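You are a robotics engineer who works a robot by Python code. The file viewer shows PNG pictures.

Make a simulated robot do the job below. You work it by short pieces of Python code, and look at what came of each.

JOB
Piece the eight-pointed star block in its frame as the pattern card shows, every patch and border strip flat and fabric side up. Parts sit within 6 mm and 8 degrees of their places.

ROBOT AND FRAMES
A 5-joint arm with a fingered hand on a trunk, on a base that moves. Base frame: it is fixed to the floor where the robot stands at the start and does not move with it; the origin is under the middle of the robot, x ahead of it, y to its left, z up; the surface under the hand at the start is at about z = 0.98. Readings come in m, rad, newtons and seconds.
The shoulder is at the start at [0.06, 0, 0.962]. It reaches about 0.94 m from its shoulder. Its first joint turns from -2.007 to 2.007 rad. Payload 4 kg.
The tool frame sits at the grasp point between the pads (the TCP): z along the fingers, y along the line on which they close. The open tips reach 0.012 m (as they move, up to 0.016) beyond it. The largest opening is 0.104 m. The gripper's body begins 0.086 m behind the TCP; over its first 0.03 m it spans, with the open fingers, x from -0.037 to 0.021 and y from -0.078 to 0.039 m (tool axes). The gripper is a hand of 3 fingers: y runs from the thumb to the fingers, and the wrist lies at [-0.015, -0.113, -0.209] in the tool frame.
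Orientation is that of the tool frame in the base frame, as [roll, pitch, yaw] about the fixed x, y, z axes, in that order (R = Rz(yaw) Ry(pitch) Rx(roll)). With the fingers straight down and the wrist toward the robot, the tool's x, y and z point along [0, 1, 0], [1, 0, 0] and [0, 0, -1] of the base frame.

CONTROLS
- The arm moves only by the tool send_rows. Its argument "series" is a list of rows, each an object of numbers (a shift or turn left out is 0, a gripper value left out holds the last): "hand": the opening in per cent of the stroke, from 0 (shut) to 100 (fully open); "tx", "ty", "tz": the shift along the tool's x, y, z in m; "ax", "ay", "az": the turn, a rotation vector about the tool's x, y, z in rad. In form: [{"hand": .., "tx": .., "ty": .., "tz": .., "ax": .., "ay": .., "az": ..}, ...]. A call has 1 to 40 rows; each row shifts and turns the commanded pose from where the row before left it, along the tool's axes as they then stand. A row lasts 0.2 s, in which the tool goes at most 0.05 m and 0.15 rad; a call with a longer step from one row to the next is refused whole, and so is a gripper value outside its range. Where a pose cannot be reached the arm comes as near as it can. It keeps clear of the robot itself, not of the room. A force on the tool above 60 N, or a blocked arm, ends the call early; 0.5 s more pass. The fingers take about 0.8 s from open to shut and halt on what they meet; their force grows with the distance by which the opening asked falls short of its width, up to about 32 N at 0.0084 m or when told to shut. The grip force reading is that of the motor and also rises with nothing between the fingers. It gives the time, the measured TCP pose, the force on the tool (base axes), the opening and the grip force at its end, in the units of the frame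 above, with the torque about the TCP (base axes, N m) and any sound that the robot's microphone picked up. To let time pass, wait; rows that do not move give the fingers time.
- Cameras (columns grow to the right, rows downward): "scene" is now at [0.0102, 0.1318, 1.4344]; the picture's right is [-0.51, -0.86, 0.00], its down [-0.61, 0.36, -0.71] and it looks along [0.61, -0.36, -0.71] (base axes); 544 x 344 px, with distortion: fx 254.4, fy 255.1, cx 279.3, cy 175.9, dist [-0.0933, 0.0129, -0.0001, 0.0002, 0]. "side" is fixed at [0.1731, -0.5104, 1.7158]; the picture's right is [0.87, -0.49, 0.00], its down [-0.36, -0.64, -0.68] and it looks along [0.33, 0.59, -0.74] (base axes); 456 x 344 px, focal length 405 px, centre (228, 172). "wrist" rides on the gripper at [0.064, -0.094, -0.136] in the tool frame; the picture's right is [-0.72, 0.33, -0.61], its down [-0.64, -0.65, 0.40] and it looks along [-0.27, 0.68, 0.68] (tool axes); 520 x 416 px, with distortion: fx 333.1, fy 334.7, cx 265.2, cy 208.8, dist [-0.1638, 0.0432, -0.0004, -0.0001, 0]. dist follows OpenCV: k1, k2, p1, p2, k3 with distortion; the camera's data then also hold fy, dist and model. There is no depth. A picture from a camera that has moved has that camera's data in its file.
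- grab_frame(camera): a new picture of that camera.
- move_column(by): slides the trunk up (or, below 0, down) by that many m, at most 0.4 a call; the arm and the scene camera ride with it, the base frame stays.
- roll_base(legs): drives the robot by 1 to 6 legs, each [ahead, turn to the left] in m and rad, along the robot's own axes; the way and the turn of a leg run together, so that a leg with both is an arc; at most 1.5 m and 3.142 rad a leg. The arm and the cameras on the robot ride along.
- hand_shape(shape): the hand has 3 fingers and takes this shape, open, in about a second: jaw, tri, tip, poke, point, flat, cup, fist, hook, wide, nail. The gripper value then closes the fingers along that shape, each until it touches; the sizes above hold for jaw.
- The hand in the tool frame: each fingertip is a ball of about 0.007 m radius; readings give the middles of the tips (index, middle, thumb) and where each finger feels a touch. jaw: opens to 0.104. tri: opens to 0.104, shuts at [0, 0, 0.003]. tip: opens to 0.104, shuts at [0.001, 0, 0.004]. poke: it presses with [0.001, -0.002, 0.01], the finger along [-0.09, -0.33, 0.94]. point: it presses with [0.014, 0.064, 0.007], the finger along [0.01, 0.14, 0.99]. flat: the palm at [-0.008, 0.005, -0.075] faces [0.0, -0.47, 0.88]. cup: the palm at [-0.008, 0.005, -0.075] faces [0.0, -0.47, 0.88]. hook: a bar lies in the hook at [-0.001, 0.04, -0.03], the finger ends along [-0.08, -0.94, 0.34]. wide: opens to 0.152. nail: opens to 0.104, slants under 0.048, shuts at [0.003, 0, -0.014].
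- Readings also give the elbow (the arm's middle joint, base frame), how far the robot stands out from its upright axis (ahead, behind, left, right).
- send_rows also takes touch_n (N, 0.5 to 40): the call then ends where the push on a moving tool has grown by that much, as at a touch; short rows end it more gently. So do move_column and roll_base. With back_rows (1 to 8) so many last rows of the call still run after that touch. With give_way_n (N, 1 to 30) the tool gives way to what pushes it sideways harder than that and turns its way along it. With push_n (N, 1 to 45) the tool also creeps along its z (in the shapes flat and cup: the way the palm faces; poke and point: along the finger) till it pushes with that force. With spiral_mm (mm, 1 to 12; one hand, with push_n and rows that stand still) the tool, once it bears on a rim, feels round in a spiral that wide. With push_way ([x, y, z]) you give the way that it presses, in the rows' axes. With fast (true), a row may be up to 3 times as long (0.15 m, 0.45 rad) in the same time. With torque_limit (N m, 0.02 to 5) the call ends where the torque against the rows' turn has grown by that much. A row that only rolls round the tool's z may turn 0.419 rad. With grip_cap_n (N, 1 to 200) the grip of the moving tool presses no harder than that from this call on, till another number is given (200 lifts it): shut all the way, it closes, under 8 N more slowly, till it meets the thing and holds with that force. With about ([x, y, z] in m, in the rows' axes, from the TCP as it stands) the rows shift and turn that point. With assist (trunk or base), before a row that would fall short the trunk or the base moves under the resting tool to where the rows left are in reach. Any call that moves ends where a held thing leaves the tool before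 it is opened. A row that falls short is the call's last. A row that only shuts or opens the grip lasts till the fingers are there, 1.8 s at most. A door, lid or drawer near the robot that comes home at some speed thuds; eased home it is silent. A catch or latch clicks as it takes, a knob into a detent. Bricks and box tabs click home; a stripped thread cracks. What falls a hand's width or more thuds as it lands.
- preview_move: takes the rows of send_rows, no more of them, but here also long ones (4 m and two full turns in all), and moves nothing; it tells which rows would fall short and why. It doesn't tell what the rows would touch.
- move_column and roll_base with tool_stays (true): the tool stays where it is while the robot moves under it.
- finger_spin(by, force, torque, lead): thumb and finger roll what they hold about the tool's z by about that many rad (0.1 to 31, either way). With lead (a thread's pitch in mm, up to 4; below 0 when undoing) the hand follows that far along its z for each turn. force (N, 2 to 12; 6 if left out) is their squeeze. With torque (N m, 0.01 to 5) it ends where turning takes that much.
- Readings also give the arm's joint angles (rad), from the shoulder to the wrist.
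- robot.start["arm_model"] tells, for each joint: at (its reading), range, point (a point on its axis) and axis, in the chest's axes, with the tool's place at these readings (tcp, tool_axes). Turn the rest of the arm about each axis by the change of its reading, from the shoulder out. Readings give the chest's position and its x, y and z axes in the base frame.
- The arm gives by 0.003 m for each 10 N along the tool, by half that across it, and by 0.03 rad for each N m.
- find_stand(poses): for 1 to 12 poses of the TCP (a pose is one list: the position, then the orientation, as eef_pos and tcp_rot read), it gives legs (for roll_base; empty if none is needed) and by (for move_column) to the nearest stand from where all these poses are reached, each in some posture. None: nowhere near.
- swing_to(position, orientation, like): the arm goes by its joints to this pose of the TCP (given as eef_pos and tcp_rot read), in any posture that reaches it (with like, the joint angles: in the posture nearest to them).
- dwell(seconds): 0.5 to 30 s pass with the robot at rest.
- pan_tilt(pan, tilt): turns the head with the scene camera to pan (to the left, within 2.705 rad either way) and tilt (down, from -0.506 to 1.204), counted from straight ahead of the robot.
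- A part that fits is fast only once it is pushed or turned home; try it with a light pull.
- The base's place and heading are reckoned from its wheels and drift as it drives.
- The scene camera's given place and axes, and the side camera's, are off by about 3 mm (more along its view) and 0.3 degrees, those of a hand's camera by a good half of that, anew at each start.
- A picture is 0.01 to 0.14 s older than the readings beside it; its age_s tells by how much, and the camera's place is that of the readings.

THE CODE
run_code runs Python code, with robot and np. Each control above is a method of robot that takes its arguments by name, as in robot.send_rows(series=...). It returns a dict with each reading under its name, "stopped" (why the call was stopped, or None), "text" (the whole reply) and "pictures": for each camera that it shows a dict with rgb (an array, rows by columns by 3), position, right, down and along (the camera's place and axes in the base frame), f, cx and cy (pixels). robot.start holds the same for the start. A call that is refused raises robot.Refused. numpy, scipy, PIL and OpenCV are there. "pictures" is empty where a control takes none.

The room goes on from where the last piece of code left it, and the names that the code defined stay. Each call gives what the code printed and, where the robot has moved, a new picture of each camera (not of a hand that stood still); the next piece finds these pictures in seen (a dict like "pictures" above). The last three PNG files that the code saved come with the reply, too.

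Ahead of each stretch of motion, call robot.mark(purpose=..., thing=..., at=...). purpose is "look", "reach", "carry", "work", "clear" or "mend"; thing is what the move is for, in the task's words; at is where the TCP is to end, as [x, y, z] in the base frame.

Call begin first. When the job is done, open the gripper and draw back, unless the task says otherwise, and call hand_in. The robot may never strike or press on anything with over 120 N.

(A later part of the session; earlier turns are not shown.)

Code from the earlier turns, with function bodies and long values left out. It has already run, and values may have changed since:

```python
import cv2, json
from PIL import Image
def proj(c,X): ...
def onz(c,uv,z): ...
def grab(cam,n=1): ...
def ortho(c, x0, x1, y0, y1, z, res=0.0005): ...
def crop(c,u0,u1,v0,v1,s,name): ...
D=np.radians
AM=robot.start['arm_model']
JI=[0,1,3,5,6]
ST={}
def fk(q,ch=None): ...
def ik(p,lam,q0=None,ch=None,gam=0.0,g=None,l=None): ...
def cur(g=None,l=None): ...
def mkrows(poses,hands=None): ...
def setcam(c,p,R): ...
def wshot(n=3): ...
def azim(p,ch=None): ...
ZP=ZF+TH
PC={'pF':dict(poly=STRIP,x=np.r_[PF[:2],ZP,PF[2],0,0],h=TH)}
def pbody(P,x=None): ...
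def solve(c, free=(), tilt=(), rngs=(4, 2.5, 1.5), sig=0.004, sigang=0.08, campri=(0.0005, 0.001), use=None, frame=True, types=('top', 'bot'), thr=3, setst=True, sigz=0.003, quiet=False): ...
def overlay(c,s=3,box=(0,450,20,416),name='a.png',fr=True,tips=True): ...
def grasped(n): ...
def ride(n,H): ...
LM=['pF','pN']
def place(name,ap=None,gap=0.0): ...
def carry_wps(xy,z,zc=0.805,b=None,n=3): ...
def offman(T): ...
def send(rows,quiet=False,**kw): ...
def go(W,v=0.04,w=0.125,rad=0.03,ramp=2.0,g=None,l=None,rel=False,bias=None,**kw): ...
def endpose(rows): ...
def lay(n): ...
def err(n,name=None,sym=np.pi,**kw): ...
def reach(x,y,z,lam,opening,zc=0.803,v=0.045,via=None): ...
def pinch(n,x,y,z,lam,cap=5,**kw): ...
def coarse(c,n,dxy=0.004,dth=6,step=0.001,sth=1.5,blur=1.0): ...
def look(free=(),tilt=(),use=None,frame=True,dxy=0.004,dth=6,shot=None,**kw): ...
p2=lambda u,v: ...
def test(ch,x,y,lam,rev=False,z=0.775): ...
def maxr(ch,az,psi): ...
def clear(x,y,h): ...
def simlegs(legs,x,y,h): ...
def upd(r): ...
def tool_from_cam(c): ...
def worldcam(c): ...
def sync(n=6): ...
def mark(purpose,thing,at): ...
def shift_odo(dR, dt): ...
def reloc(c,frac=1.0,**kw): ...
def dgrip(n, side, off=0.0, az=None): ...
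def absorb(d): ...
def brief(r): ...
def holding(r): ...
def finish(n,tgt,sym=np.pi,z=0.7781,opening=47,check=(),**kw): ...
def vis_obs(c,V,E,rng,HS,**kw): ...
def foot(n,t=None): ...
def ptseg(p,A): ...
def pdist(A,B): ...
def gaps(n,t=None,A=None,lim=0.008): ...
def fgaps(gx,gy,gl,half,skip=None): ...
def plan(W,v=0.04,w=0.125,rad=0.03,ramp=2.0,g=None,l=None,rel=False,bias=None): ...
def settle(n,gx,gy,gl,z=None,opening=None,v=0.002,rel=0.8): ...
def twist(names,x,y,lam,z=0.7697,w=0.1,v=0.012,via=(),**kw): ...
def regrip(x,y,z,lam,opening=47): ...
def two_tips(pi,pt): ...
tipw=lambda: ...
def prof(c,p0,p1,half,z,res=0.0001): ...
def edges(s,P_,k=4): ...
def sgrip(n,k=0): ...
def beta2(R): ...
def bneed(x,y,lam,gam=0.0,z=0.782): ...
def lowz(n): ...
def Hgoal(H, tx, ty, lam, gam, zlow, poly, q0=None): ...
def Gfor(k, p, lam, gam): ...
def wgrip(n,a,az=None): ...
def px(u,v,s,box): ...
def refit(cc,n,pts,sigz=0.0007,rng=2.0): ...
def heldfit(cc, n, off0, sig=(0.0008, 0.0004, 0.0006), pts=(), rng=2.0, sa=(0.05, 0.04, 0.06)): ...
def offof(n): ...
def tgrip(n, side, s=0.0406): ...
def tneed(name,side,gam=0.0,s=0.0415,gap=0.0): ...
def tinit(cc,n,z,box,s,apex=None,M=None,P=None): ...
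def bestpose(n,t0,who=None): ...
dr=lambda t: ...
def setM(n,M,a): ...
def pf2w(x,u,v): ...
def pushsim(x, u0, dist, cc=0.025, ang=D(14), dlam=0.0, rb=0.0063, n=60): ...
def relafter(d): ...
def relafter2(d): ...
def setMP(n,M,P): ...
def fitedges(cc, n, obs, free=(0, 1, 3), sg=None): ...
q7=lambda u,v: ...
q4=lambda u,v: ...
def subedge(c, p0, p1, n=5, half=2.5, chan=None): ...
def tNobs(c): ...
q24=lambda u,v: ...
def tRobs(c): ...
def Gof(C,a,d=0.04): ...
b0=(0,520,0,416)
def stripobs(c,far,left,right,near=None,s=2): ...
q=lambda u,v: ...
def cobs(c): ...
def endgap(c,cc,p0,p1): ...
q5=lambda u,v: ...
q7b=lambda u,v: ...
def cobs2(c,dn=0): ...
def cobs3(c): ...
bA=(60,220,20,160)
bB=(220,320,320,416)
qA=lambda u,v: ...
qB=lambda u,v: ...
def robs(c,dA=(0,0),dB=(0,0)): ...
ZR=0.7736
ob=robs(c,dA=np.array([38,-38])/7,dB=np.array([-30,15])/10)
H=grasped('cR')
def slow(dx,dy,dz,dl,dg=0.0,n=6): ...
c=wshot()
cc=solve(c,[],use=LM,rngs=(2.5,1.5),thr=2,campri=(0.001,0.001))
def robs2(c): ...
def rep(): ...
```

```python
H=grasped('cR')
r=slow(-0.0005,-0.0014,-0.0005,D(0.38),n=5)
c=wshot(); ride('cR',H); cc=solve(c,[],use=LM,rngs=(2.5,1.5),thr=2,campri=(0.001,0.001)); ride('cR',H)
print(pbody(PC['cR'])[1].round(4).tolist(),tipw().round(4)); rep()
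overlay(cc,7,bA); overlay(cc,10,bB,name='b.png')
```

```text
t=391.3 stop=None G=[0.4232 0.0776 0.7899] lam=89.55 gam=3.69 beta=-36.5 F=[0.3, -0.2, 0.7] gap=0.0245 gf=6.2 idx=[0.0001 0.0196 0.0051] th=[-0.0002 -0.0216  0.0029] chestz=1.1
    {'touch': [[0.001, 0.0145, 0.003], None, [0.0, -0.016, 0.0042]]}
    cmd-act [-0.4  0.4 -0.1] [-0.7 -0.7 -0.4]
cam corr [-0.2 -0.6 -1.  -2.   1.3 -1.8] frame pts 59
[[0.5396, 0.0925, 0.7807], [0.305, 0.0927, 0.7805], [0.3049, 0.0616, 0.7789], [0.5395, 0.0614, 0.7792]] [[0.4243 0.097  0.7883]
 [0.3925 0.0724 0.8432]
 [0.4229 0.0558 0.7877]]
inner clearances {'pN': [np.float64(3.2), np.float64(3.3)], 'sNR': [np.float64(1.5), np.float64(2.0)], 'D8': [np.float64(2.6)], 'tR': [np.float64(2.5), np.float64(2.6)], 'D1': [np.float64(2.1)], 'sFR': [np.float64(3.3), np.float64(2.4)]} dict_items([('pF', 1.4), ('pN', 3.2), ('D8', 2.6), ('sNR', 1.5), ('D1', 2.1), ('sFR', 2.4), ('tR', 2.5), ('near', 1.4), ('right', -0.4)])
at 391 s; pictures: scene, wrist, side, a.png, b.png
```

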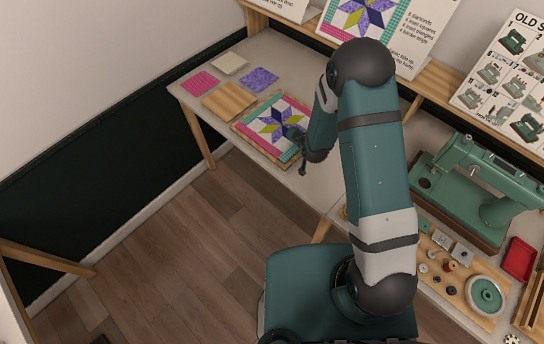

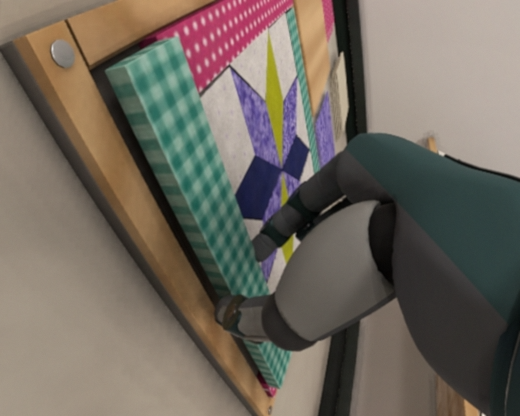

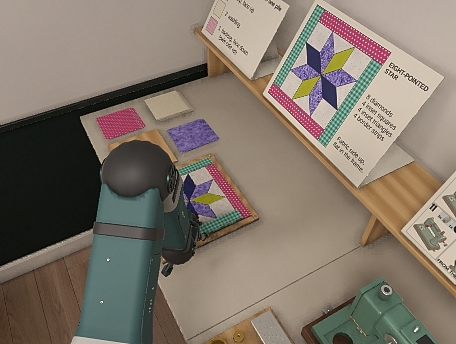

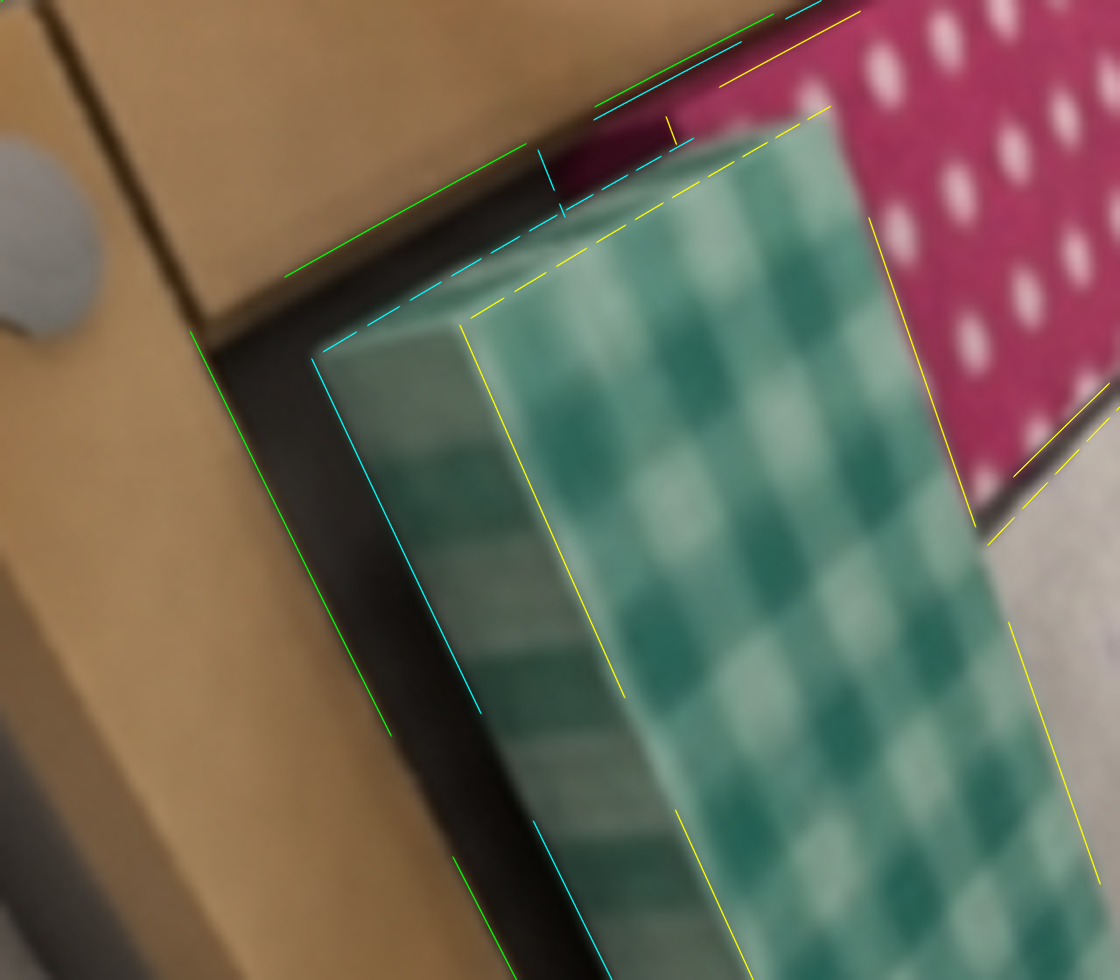

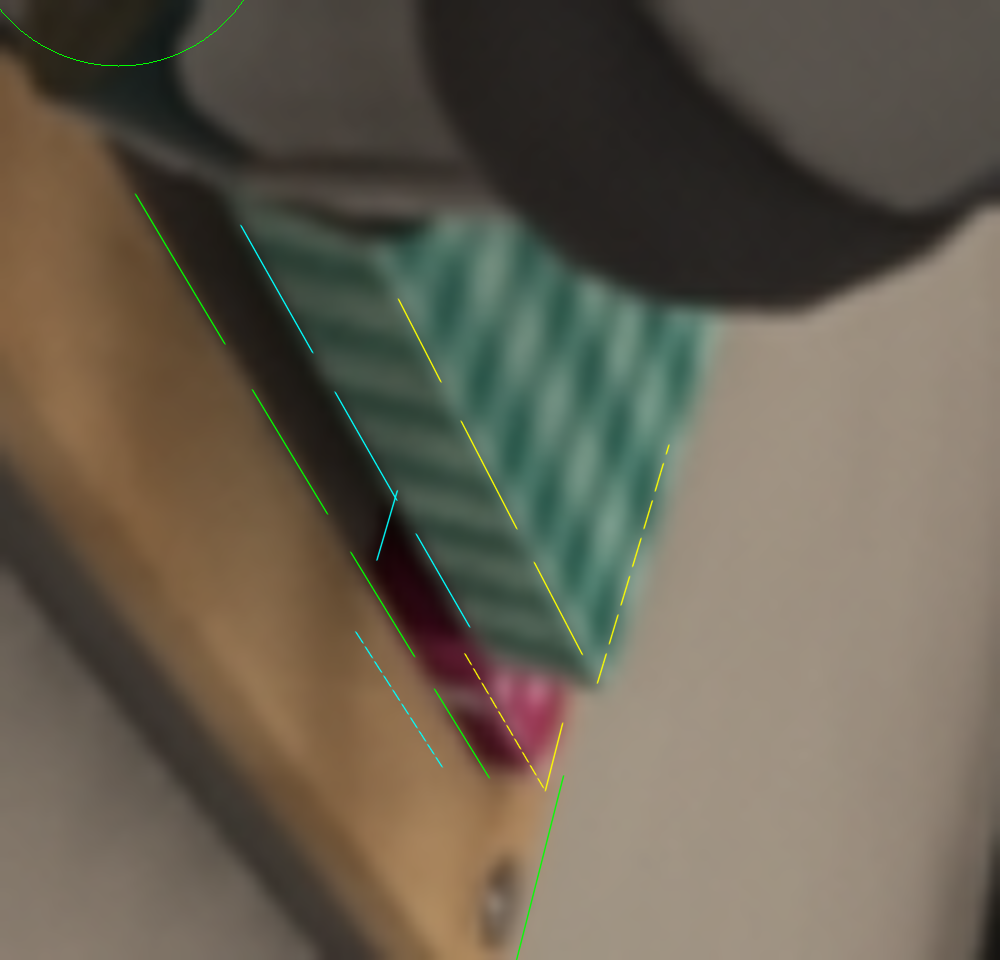

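```python
r=slow(0.0,0.0008,0.0,0.0,n=3)
c=wshot(); ride('cR',H); cc=solve(c,[],use=LM,rngs=(2.5,1.5),thr=2,campri=(0.001,0.001)); ride('cR',H)
print(pbody(PC['cR'])[1].round(4).tolist(),tipw().round(4)); rep()
overlay(cc,7,bA); overlay(cc,10,bB,name='b.png')
```

```text
t=392.0 stop=None G=[0.4238 0.0788 0.7887] lam=89.59 gam=3.59 beta=-36.5 F=[-0.5, -0.4, 0.2] gap=0.0245 gf=5.8 idx=[0.0001 0.0196 0.0051] th=[-0.0002 -0.0216  0.0029] chestz=1.1
    {'touch': [[0.0, 0.0146, 0.0042], None, [0.0004, -0.0155, 0.0032]]}
    cmd-act [-1.   0.1  1.1] [ 1.   0.9 -1.1]
cam corr [-0.  -1.   0.1 -1.1  1.6 -2.2] frame pts 67
[[0.5404, 0.0933, 0.7808], [0.3058, 0.0934, 0.7804], [0.3058, 0.0623, 0.7789], [0.5404, 0.0622, 0.7792]] [[0.4252 0.0978 0.7883]
 [0.3933 0.0732 0.8432]
 [0.4237 0.0566 0.7877]]
inner clearances {'pN': [np.float64(2.5), np.float64(2.5)], 'sNR': [np.float64(0.8), np.float64(1.3)], 'D8': [np.float64(1.8)], 'tR': [np.float64(1.8), np.float64(1.8)], 'D1': [np.float64(1.3)], 'sFR': [np.float64(2.6), np.float64(1.6)]} dict_items([('pF', 0.6), ('pN', 2.5), ('D8', 1.8), ('sNR', 0.8), ('D1', 1.3), ('sFR', 1.6), ('tR', 1.8), ('near', 2.2), ('right', 0.3)])
at 392 s; pictures: scene, wrist, side, a.png, b.png
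```

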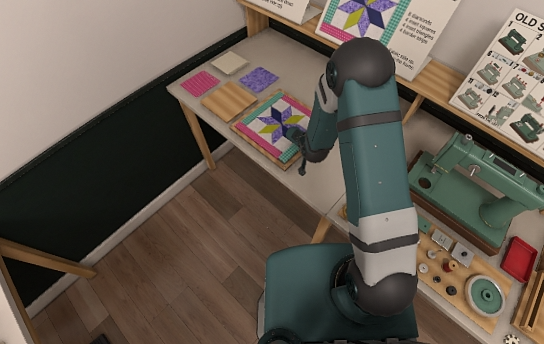

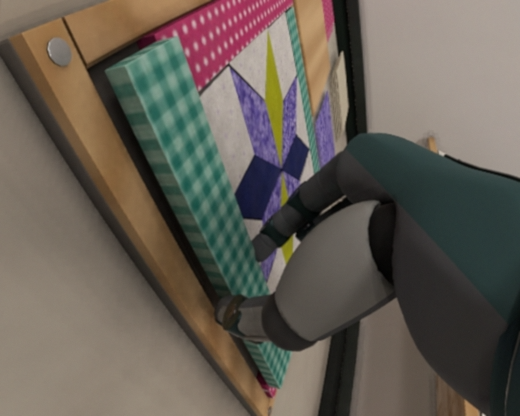

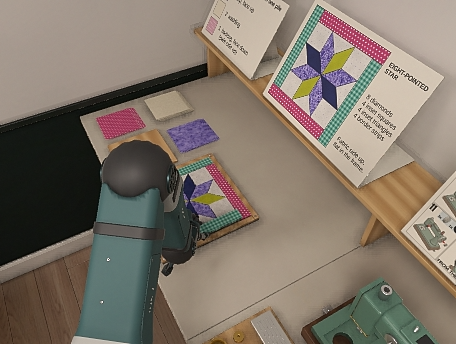

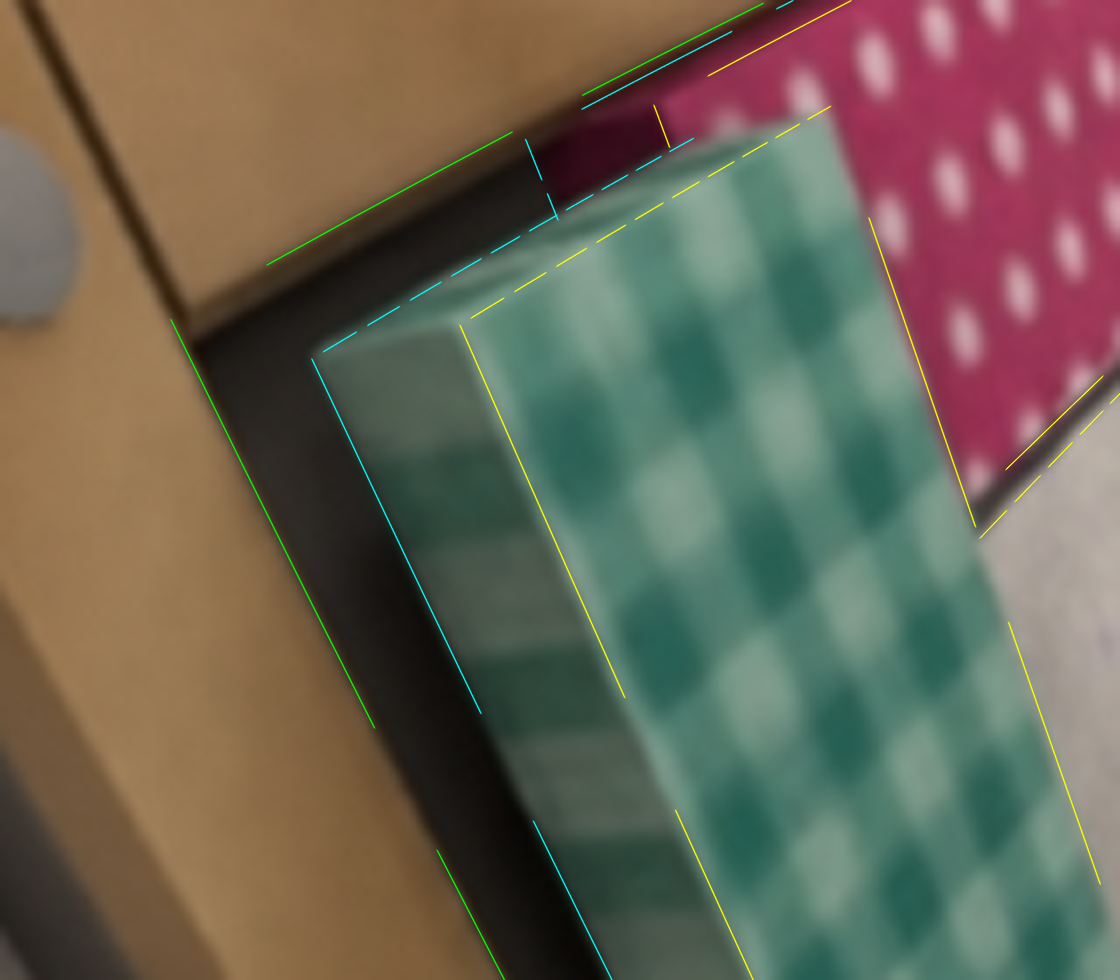

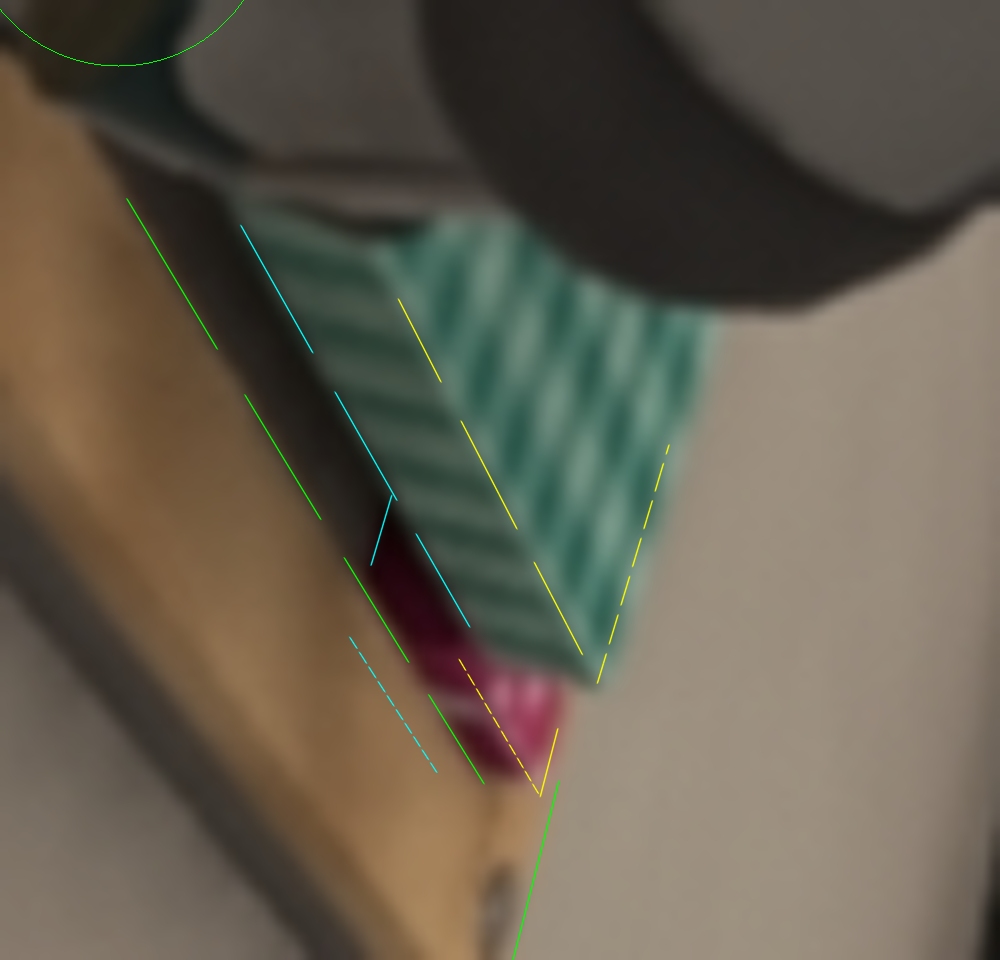

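```python
r=slow(-0.0010,0.0,0.0,0.0,n=3)
c=wshot(); ride('cR',H); cc=solve(c,[],use=LM,rngs=(2.5,1.5),thr=2,campri=(0.001,0.001)); ride('cR',H)
print(pbody(PC['cR'])[1].round(4).tolist(),tipw().round(4)); rep()
overlay(cc,7,bA)
```

```text
t=393.0 stop=None G=[0.4216 0.0795 0.7893] lam=89.72 gam=3.68 beta=-36.4 F=[-0.3, 0.1, -0.7] gap=0.0245 gf=5.9 idx=[0.0001 0.0196 0.0051] th=[-0.0002 -0.0216  0.0029] chestz=1.1
    {'touch': [[0.0004, 0.015, 0.0039], None, [0.0003, -0.0156, 0.003]]}
    cmd-act [ 0.3 -0.6  0.5] [-0.5  0.9 -3.3]
cam corr [ 0.3 -1.1 -0.5 -1.1  1.3 -1.8] frame pts 62
[[0.5384, 0.0942, 0.7805], [0.3038, 0.0937, 0.7806], [0.3039, 0.0626, 0.779], [0.5385, 0.0632, 0.7789]] [[0.4232 0.0984 0.7883]
 [0.3915 0.0736 0.8432]
 [0.4218 0.0572 0.7877]]
inner clearances {'pN': [np.float64(2.1), np.float64(2.2)], 'sNR': [np.float64(0.4), np.float64(0.7)], 'D8': [np.float64(1.3)], 'tR': [np.float64(1.2), np.float64(1.1)], 'D1': [np.float64(0.5)], 'sFR': [np.float64(1.8), np.float64(0.7)]} dict_items([('pF', 2.5), ('pN', 2.1), ('D8', 1.3), ('sNR', 0.4), ('D1', 0.5), ('sFR', 0.7), ('tR', 1.1), ('near', 0.2), ('right', 0.6)])
at 393 s; pictures: scene, wrist, side, a.png
```

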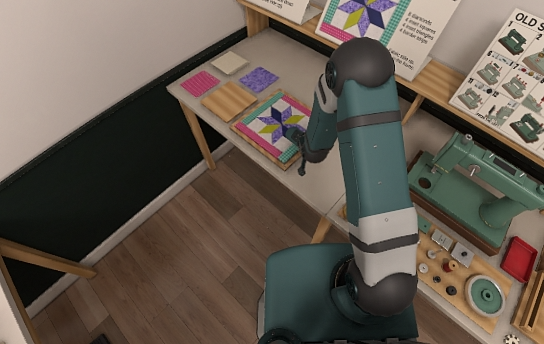

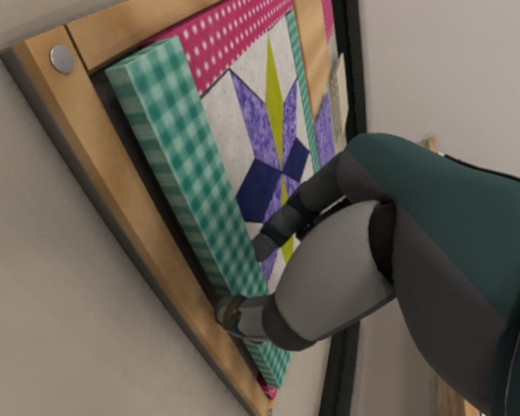

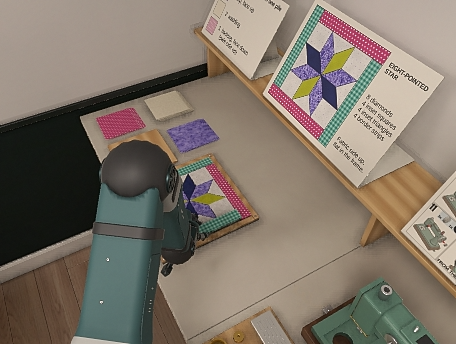

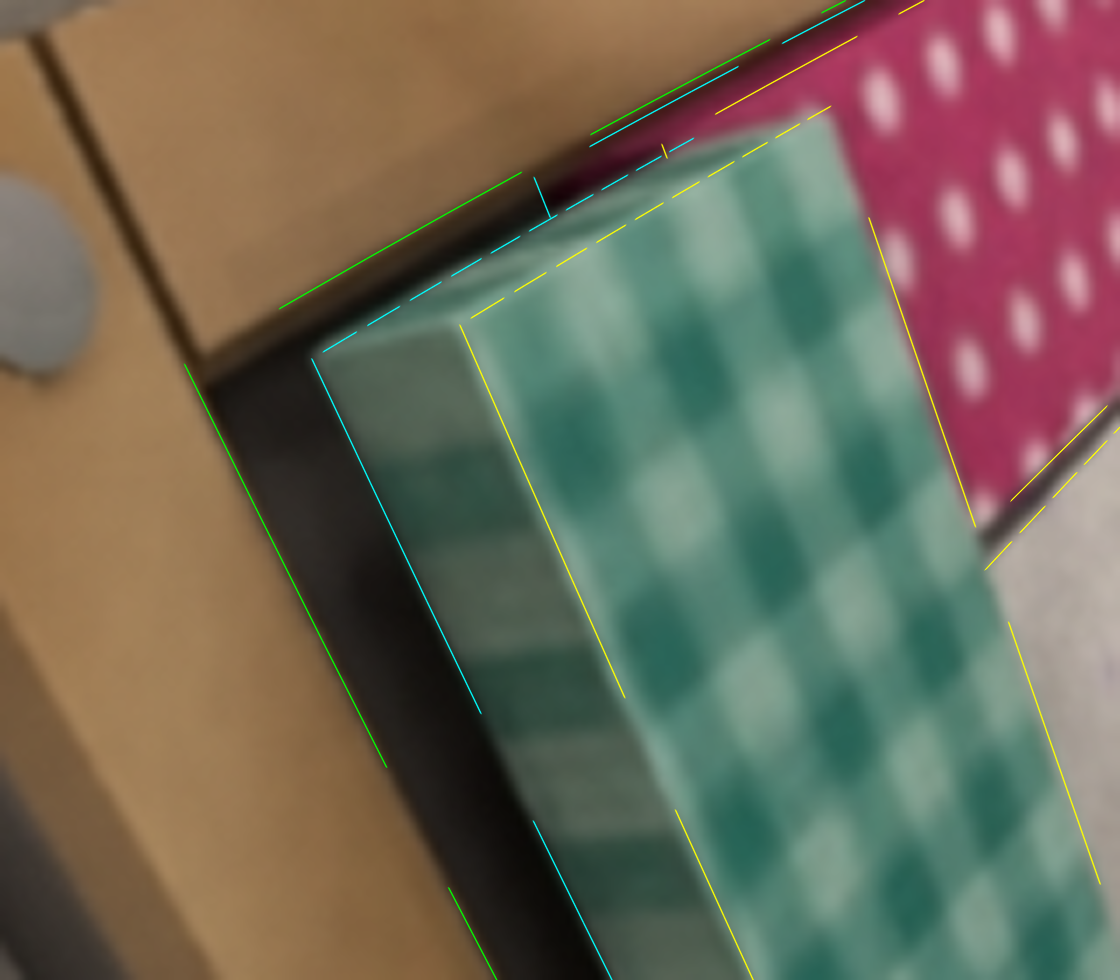

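```python
r=send([{'hand':38},{}])
PC['cR']['x']=np.array([0.4218,0.0782,ZP,D(0),0,0])
c=wshot(); cc=solve(c,[],use=LM,rngs=(2.5,1.5),thr=2,campri=(0.001,0.001))
overlay(cc,2,b0); crop(c,*b0,2,'b.png'); s2=grab('side',6); crop(s2,150,270,150,275,8,'c.png')
```

```text
t=394.3 stop=None G=[0.4216 0.0795 0.7894] lam=89.72 gam=3.69 beta=-36.4 F=[-0.1, 0.2, 0.1] gap=0.041 gf=0.0 idx=[0.0004 0.0273 0.0037] th=[-0.0005 -0.0281  0.0026] chestz=1.1
    {'mean force': [0.14, 0.02, -0.14]}
    cmd-act [ 0.3 -0.6  0.4] [-0.6  0.9 -3.3]
cam corr [ 0.3 -0.9 -0.6 -1.1  1.3 -1.9] frame pts 57
at 394 s; pictures: scene, wrist, side, a.png, b.png, c.png
```

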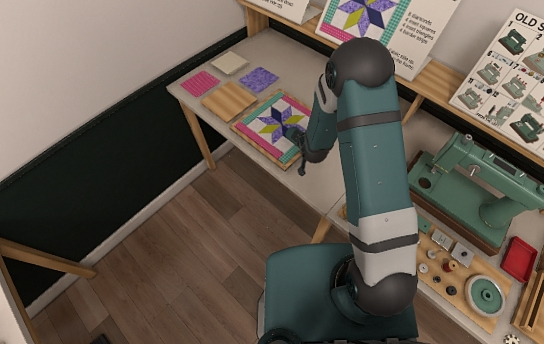

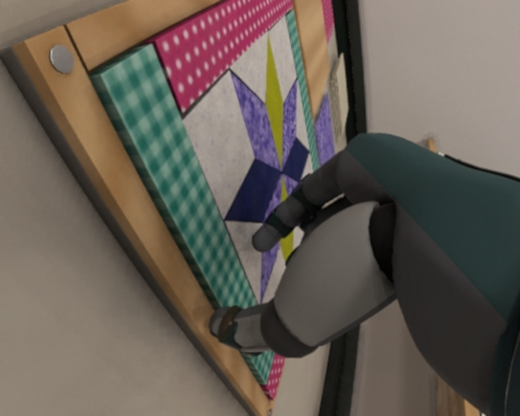

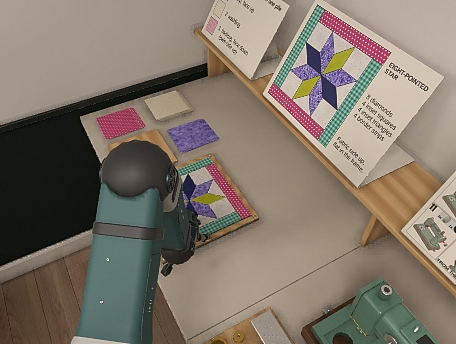

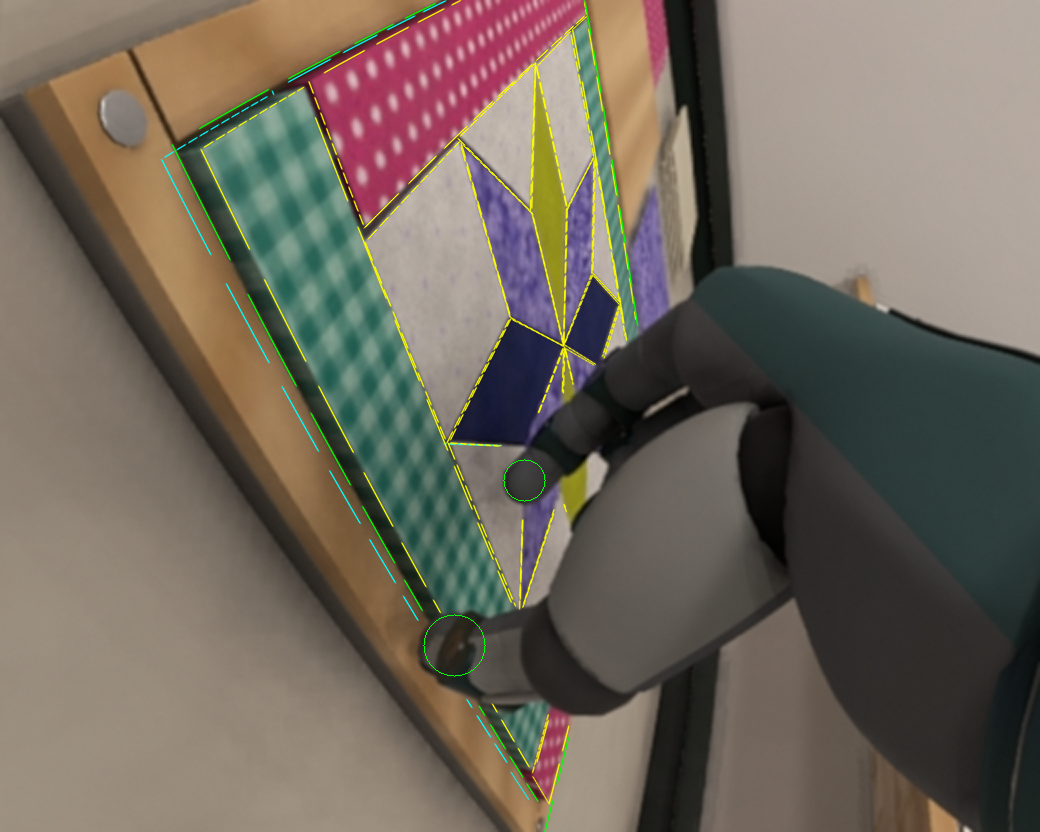

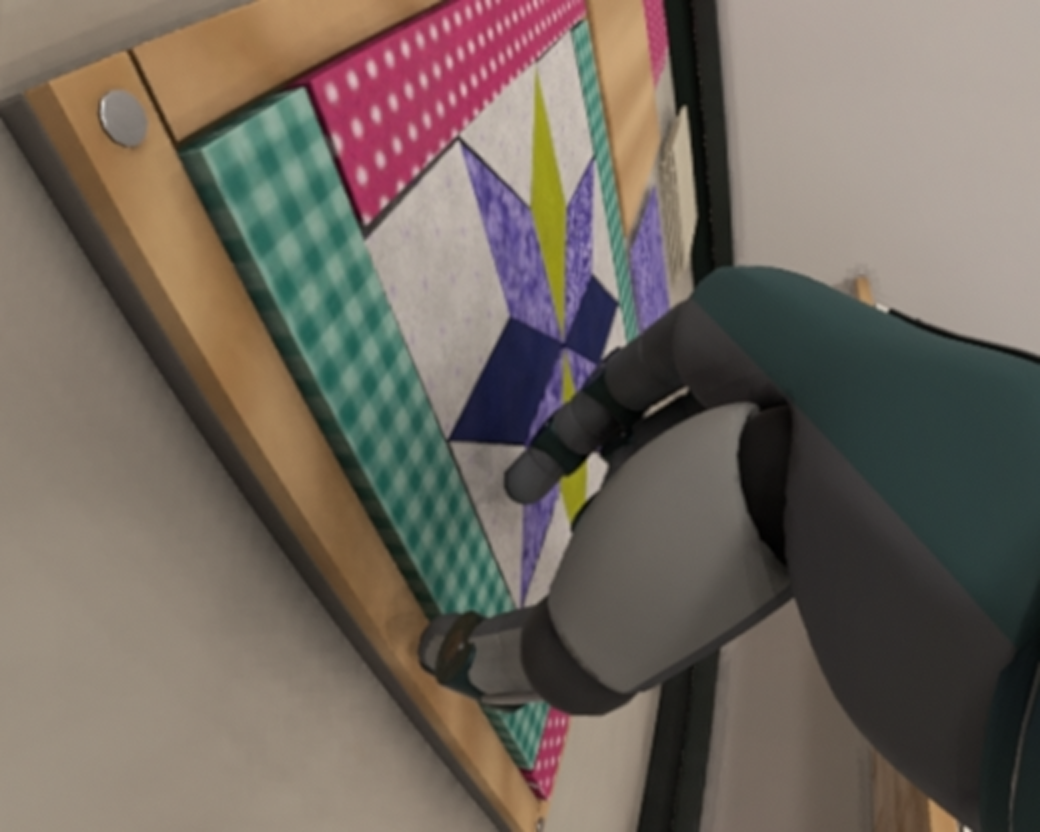

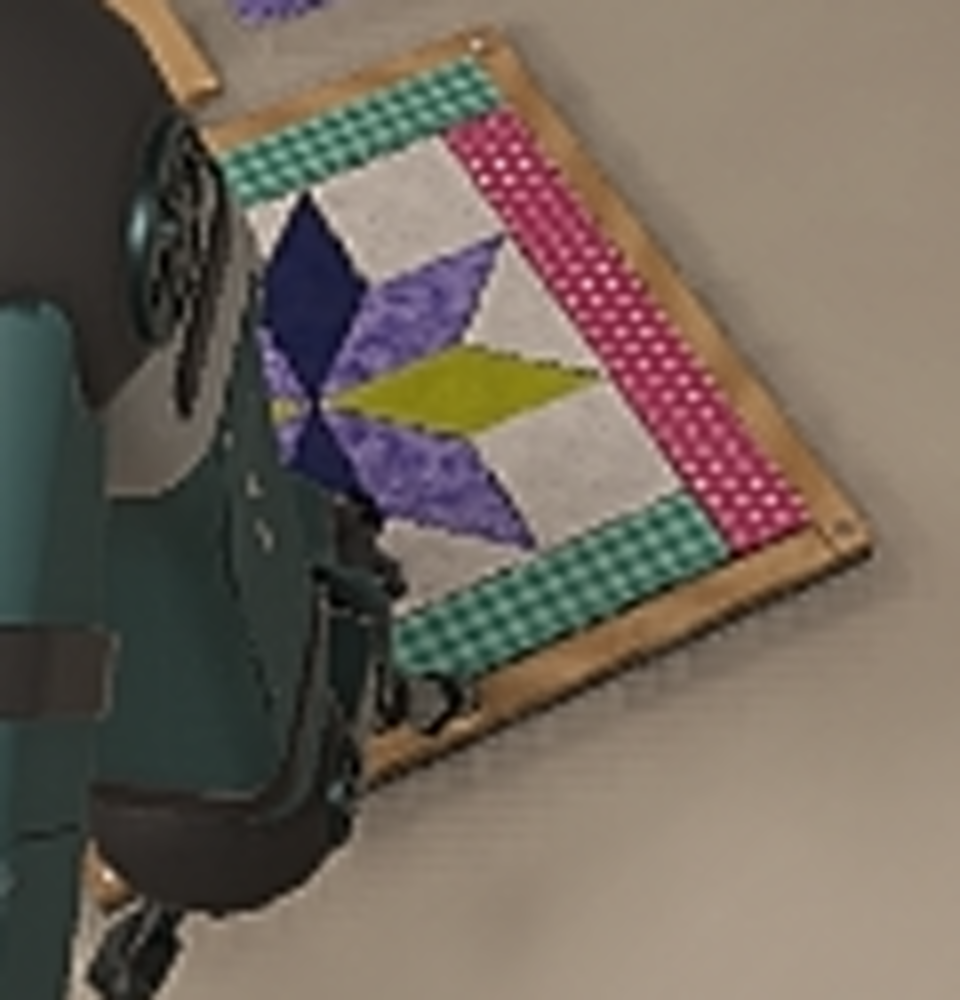

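```python
LM.append('cR'); PC['cR']['types']=('top',)
cor=np.array([[0.5726,0.3305,ZP],[0.304,0.3305,ZP],[0.304,0.0617,ZP],[0.5726,0.0617,ZP]])
for p in[(0.46,-0.06,0.93),(0.46,-0.06,1.0),(0.45,-0.03,0.98),(0.50,-0.08,0.96)]:
    for psi in(0,15,25):
        az=azim(p); qq,e=ik(np.array(p),az+D(psi)); t,R=fk(qq); c2=dict(c); setcam(c2,t,R); print(p,psi,round(e,3),proj(c2,cor).round().astype(int).tolist(),qq.round(2))
```

```text
(0.46, -0.06, 0.93) 0 0.0 [[142, 12], [-193, -101], [-117, 216], [201, 183]] [ 0.12  0.28  2.27 -0.06 -0.04]
(0.46, -0.06, 0.93) 15 0.0 [[205, 21], [-18, -134], [-90, 113], [212, 190]] [ 0.09  0.28  2.29 -0.09 -0.34]
(0.46, -0.06, 0.93) 25 0.0 [[236, 39], [73, -137], [-58, 50], [211, 198]] [ 0.08  0.27  2.32 -0.17 -0.54]
(0.46, -0.06, 1.0) 0 0.0 [[125, 47], [-137, -6], [-95, 248], [175, 207]] [ 0.12  0.12  2.22  0.15 -0.04]
(0.46, -0.06, 1.0) 15 0.0 [[177, 47], [-24, -66], [-90, 153], [177, 206]] [ 0.09  0.11  2.24  0.12 -0.34]
(0.46, -0.06, 1.0) 25 0.0 [[203, 57], [46, -87], [-75, 91], [172, 208]] [ 0.08  0.1   2.27  0.05 -0.54]
(0.45, -0.03, 0.98) 0 0.0 [[155, 60], [-80, 10], [-69, 261], [201, 226]] [ 0.05  0.19  2.2   0.1  -0.04]
(0.45, -0.03, 0.98) 15 0.0 [[201, 67], [15, -44], [-68, 173], [197, 233]] [ 0.03  0.18  2.22  0.07 -0.34]
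(0.45, -0.03, 0.98) 25 0.0 [[222, 82], [75, -62], [-58, 115], [187, 238]] [ 0.01  0.17  2.26 -0.01 -0.54]
(0.5, -0.08, 0.96) 0 0.0 [[80, 5], [-661, -273], [-287, 245], [144, 178]] [ 0.2   0.26  2.18  0.06 -0.03]
(0.5, -0.08, 0.96) 15 0.0 [[152, -5], [-237, -280], [-257, 89], [159, 169]] [ 0.17  0.25  2.2   0.02 -0.34]
(0.5, -0.08, 0.96) 25 0.0 [[191, 3], [-58, -256], [-216, -10], [165, 166]] [ 0.16  0.24  2.24 -0.06 -0.54]
at 394 s; pictures: none, as the robot has not moved
```

```python
X,Y=np.meshgrid(np.linspace(0.304,0.5726,12),np.linspace(0.0617,0.3305,12)); PT=np.stack([X.ravel(),Y.ravel(),np.full(X.size,ZP)],1)
res=[]
for x_ in(0.34,0.38,0.42,0.46):
  for y_ in(-0.04,0.0,0.04,0.08):
    for z_ in(0.93,0.98,1.03):
      for psi in(-20,-10,0,10,20):
        p=(x_,y_,z_); az=azim(p); qq,e=ik(np.array(p),az+D(psi))
        if e>1e-3: continue
        t,R=fk(qq); c2=dict(c); setcam(c2,t,R); uv=proj(c2,PT); ok=(uv[:,0]>2)&(uv[:,0]<517)&(uv[:,1]>2)&(uv[:,1]<413)
        ok[ok]=~(c['mask'][uv[ok,1].astype(int),uv[ok,0].astype(int)]>0); res.append((round(ok.mean(),2),p,psi,qq[2].round(2)))
res.sort(key=lambda t:-t[0]); print(*res[:14],sep='\n')
```

```text
at 394 s; pictures: none, as the robot has not moved
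```

```python
print(len(res)); 
p=(0.42,0.04,0.98); az=azim(p); print(ik(np.array(p),az))
for t_ in res[:14]: print(t_)
```

```text
0
(array([-0.14613902,  1.73721079,  1.41878217, -0.52916602,  0.04405304]), np.float64(0.48815046201584966))
at 394 s; pictures: none, as the robot has not moved
```

```python
PT=np.array(AM['point'])[JI]
print(fk(ST['q'])[0].round(4),ST['p'].round(4))
GRID=np.stack([X.ravel(),Y.ravel(),np.full(X.size,ZP)],1); cand=[]
for x_ in(0.34,0.38,0.42,0.46):
  for y_ in(-0.04,0.0,0.04,0.08):
    for z_ in(0.93,0.98,1.03):
      for psi in(-20,-10,0,10,20):
        p=(x_,y_,z_); az=azim(p); qq,e=ik(np.array(p),az+D(psi))
        if e>1e-3: continue
        t,R=fk(qq); c2=dict(c); setcam(c2,t,R); uv=proj(c2,GRID); ok=(uv[:,0]>2)&(uv[:,0]<517)&(uv[:,1]>2)&(uv[:,1]<413)
        ok[ok]=~(c['mask'][uv[ok,1].astype(int),uv[ok,0].astype(int)]>0); cand.append((float(round(ok.mean(),2)),p,psi,float(qq[2].round(2))))
cand.sort(key=lambda t:-t[0])
for t_ in cand[:14]: print(t_)
```

```text
[0.42   0.0802 0.7925] [0.4201 0.0788 0.7912]
(1.0, (0.34, -0.04, 0.93), -20, 2.55)
(1.0, (0.34, -0.04, 0.98), -20, 2.52)
(1.0, (0.34, -0.04, 1.03), 20, 2.44)
(1.0, (0.38, -0.04, 1.03), 0, 2.33)
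(1.0, (0.38, -0.04, 1.03), 10, 2.34)
(1.0, (0.38, -0.04, 1.03), 20, 2.36)
(1.0, (0.38, 0.0, 0.98), 20, 2.33)
(1.0, (0.38, 0.0, 1.03), -10, 2.26)
(1.0, (0.38, 0.0, 1.03), 0, 2.24)
(1.0, (0.38, 0.0, 1.03), 10, 2.25)
(1.0, (0.38, 0.0, 1.03), 20, 2.27)
(0.99, (0.34, -0.04, 0.93), -10, 2.52)
(0.99, (0.34, -0.04, 0.98), -10, 2.49)
(0.99, (0.34, -0.04, 1.03), -20, 2.46)
at 394 s; pictures: none, as the robot has not moved
```

```python
p=(0.38,-0.01,1.0); mark('clear','finished star block',list(p))
c0=cur()
r=go([(c0[0],c0[1],0.815,c0[3],None,c0[4]),(c0[0]-0.004,c0[1]-0.008,0.835,c0[3]-D(3),None,D(3)),(*p,azim(p)+D(12),100)],v=0.04,rad=0.015)
c=wshot(6); cc=solve(c,[],use=LM,rngs=(3,2,1.5),thr=2,campri=(0.002,0.002))
overlay(cc,3,(0,360,0,340))
o=ortho(cc,0.28,0.60,0.036,0.356,ZP,0.0003); Image.fromarray(o).save('b.png')
s2=grab('side',6); s_=grab('scene',6)
Image.fromarray(np.hstack([cv2.resize(s2['rgb'][0:200,255:455],None,fx=4,fy=4,interpolation=cv2.INTER_CUBIC),cv2.resize(s_['rgb'][80:180,220:345],(1000,800),interpolation=cv2.INTER_CUBIC)])).save('c.png')
```

```text
t=396.5 stop=None G=[ 0.3803 -0.011   0.9981] lam=60.44 gam=0.06 beta=-9.6 F=[-0.1, -0.1, -0.1] gap=0.1031 gf=0.0 idx=[-0.0002  0.059   0.0026] th=[-0.0003 -0.0605  0.0023] chestz=1.1
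    cmd-act [-0.1  2.2  2.3] [-1.3 -0.1  0.4]
cam corr [-0.1 -1.1 -0.2  0.2  0.1 -2. ] frame pts 110
at 397 s; pictures: scene, wrist, side, a.png, b.png, c.png
```

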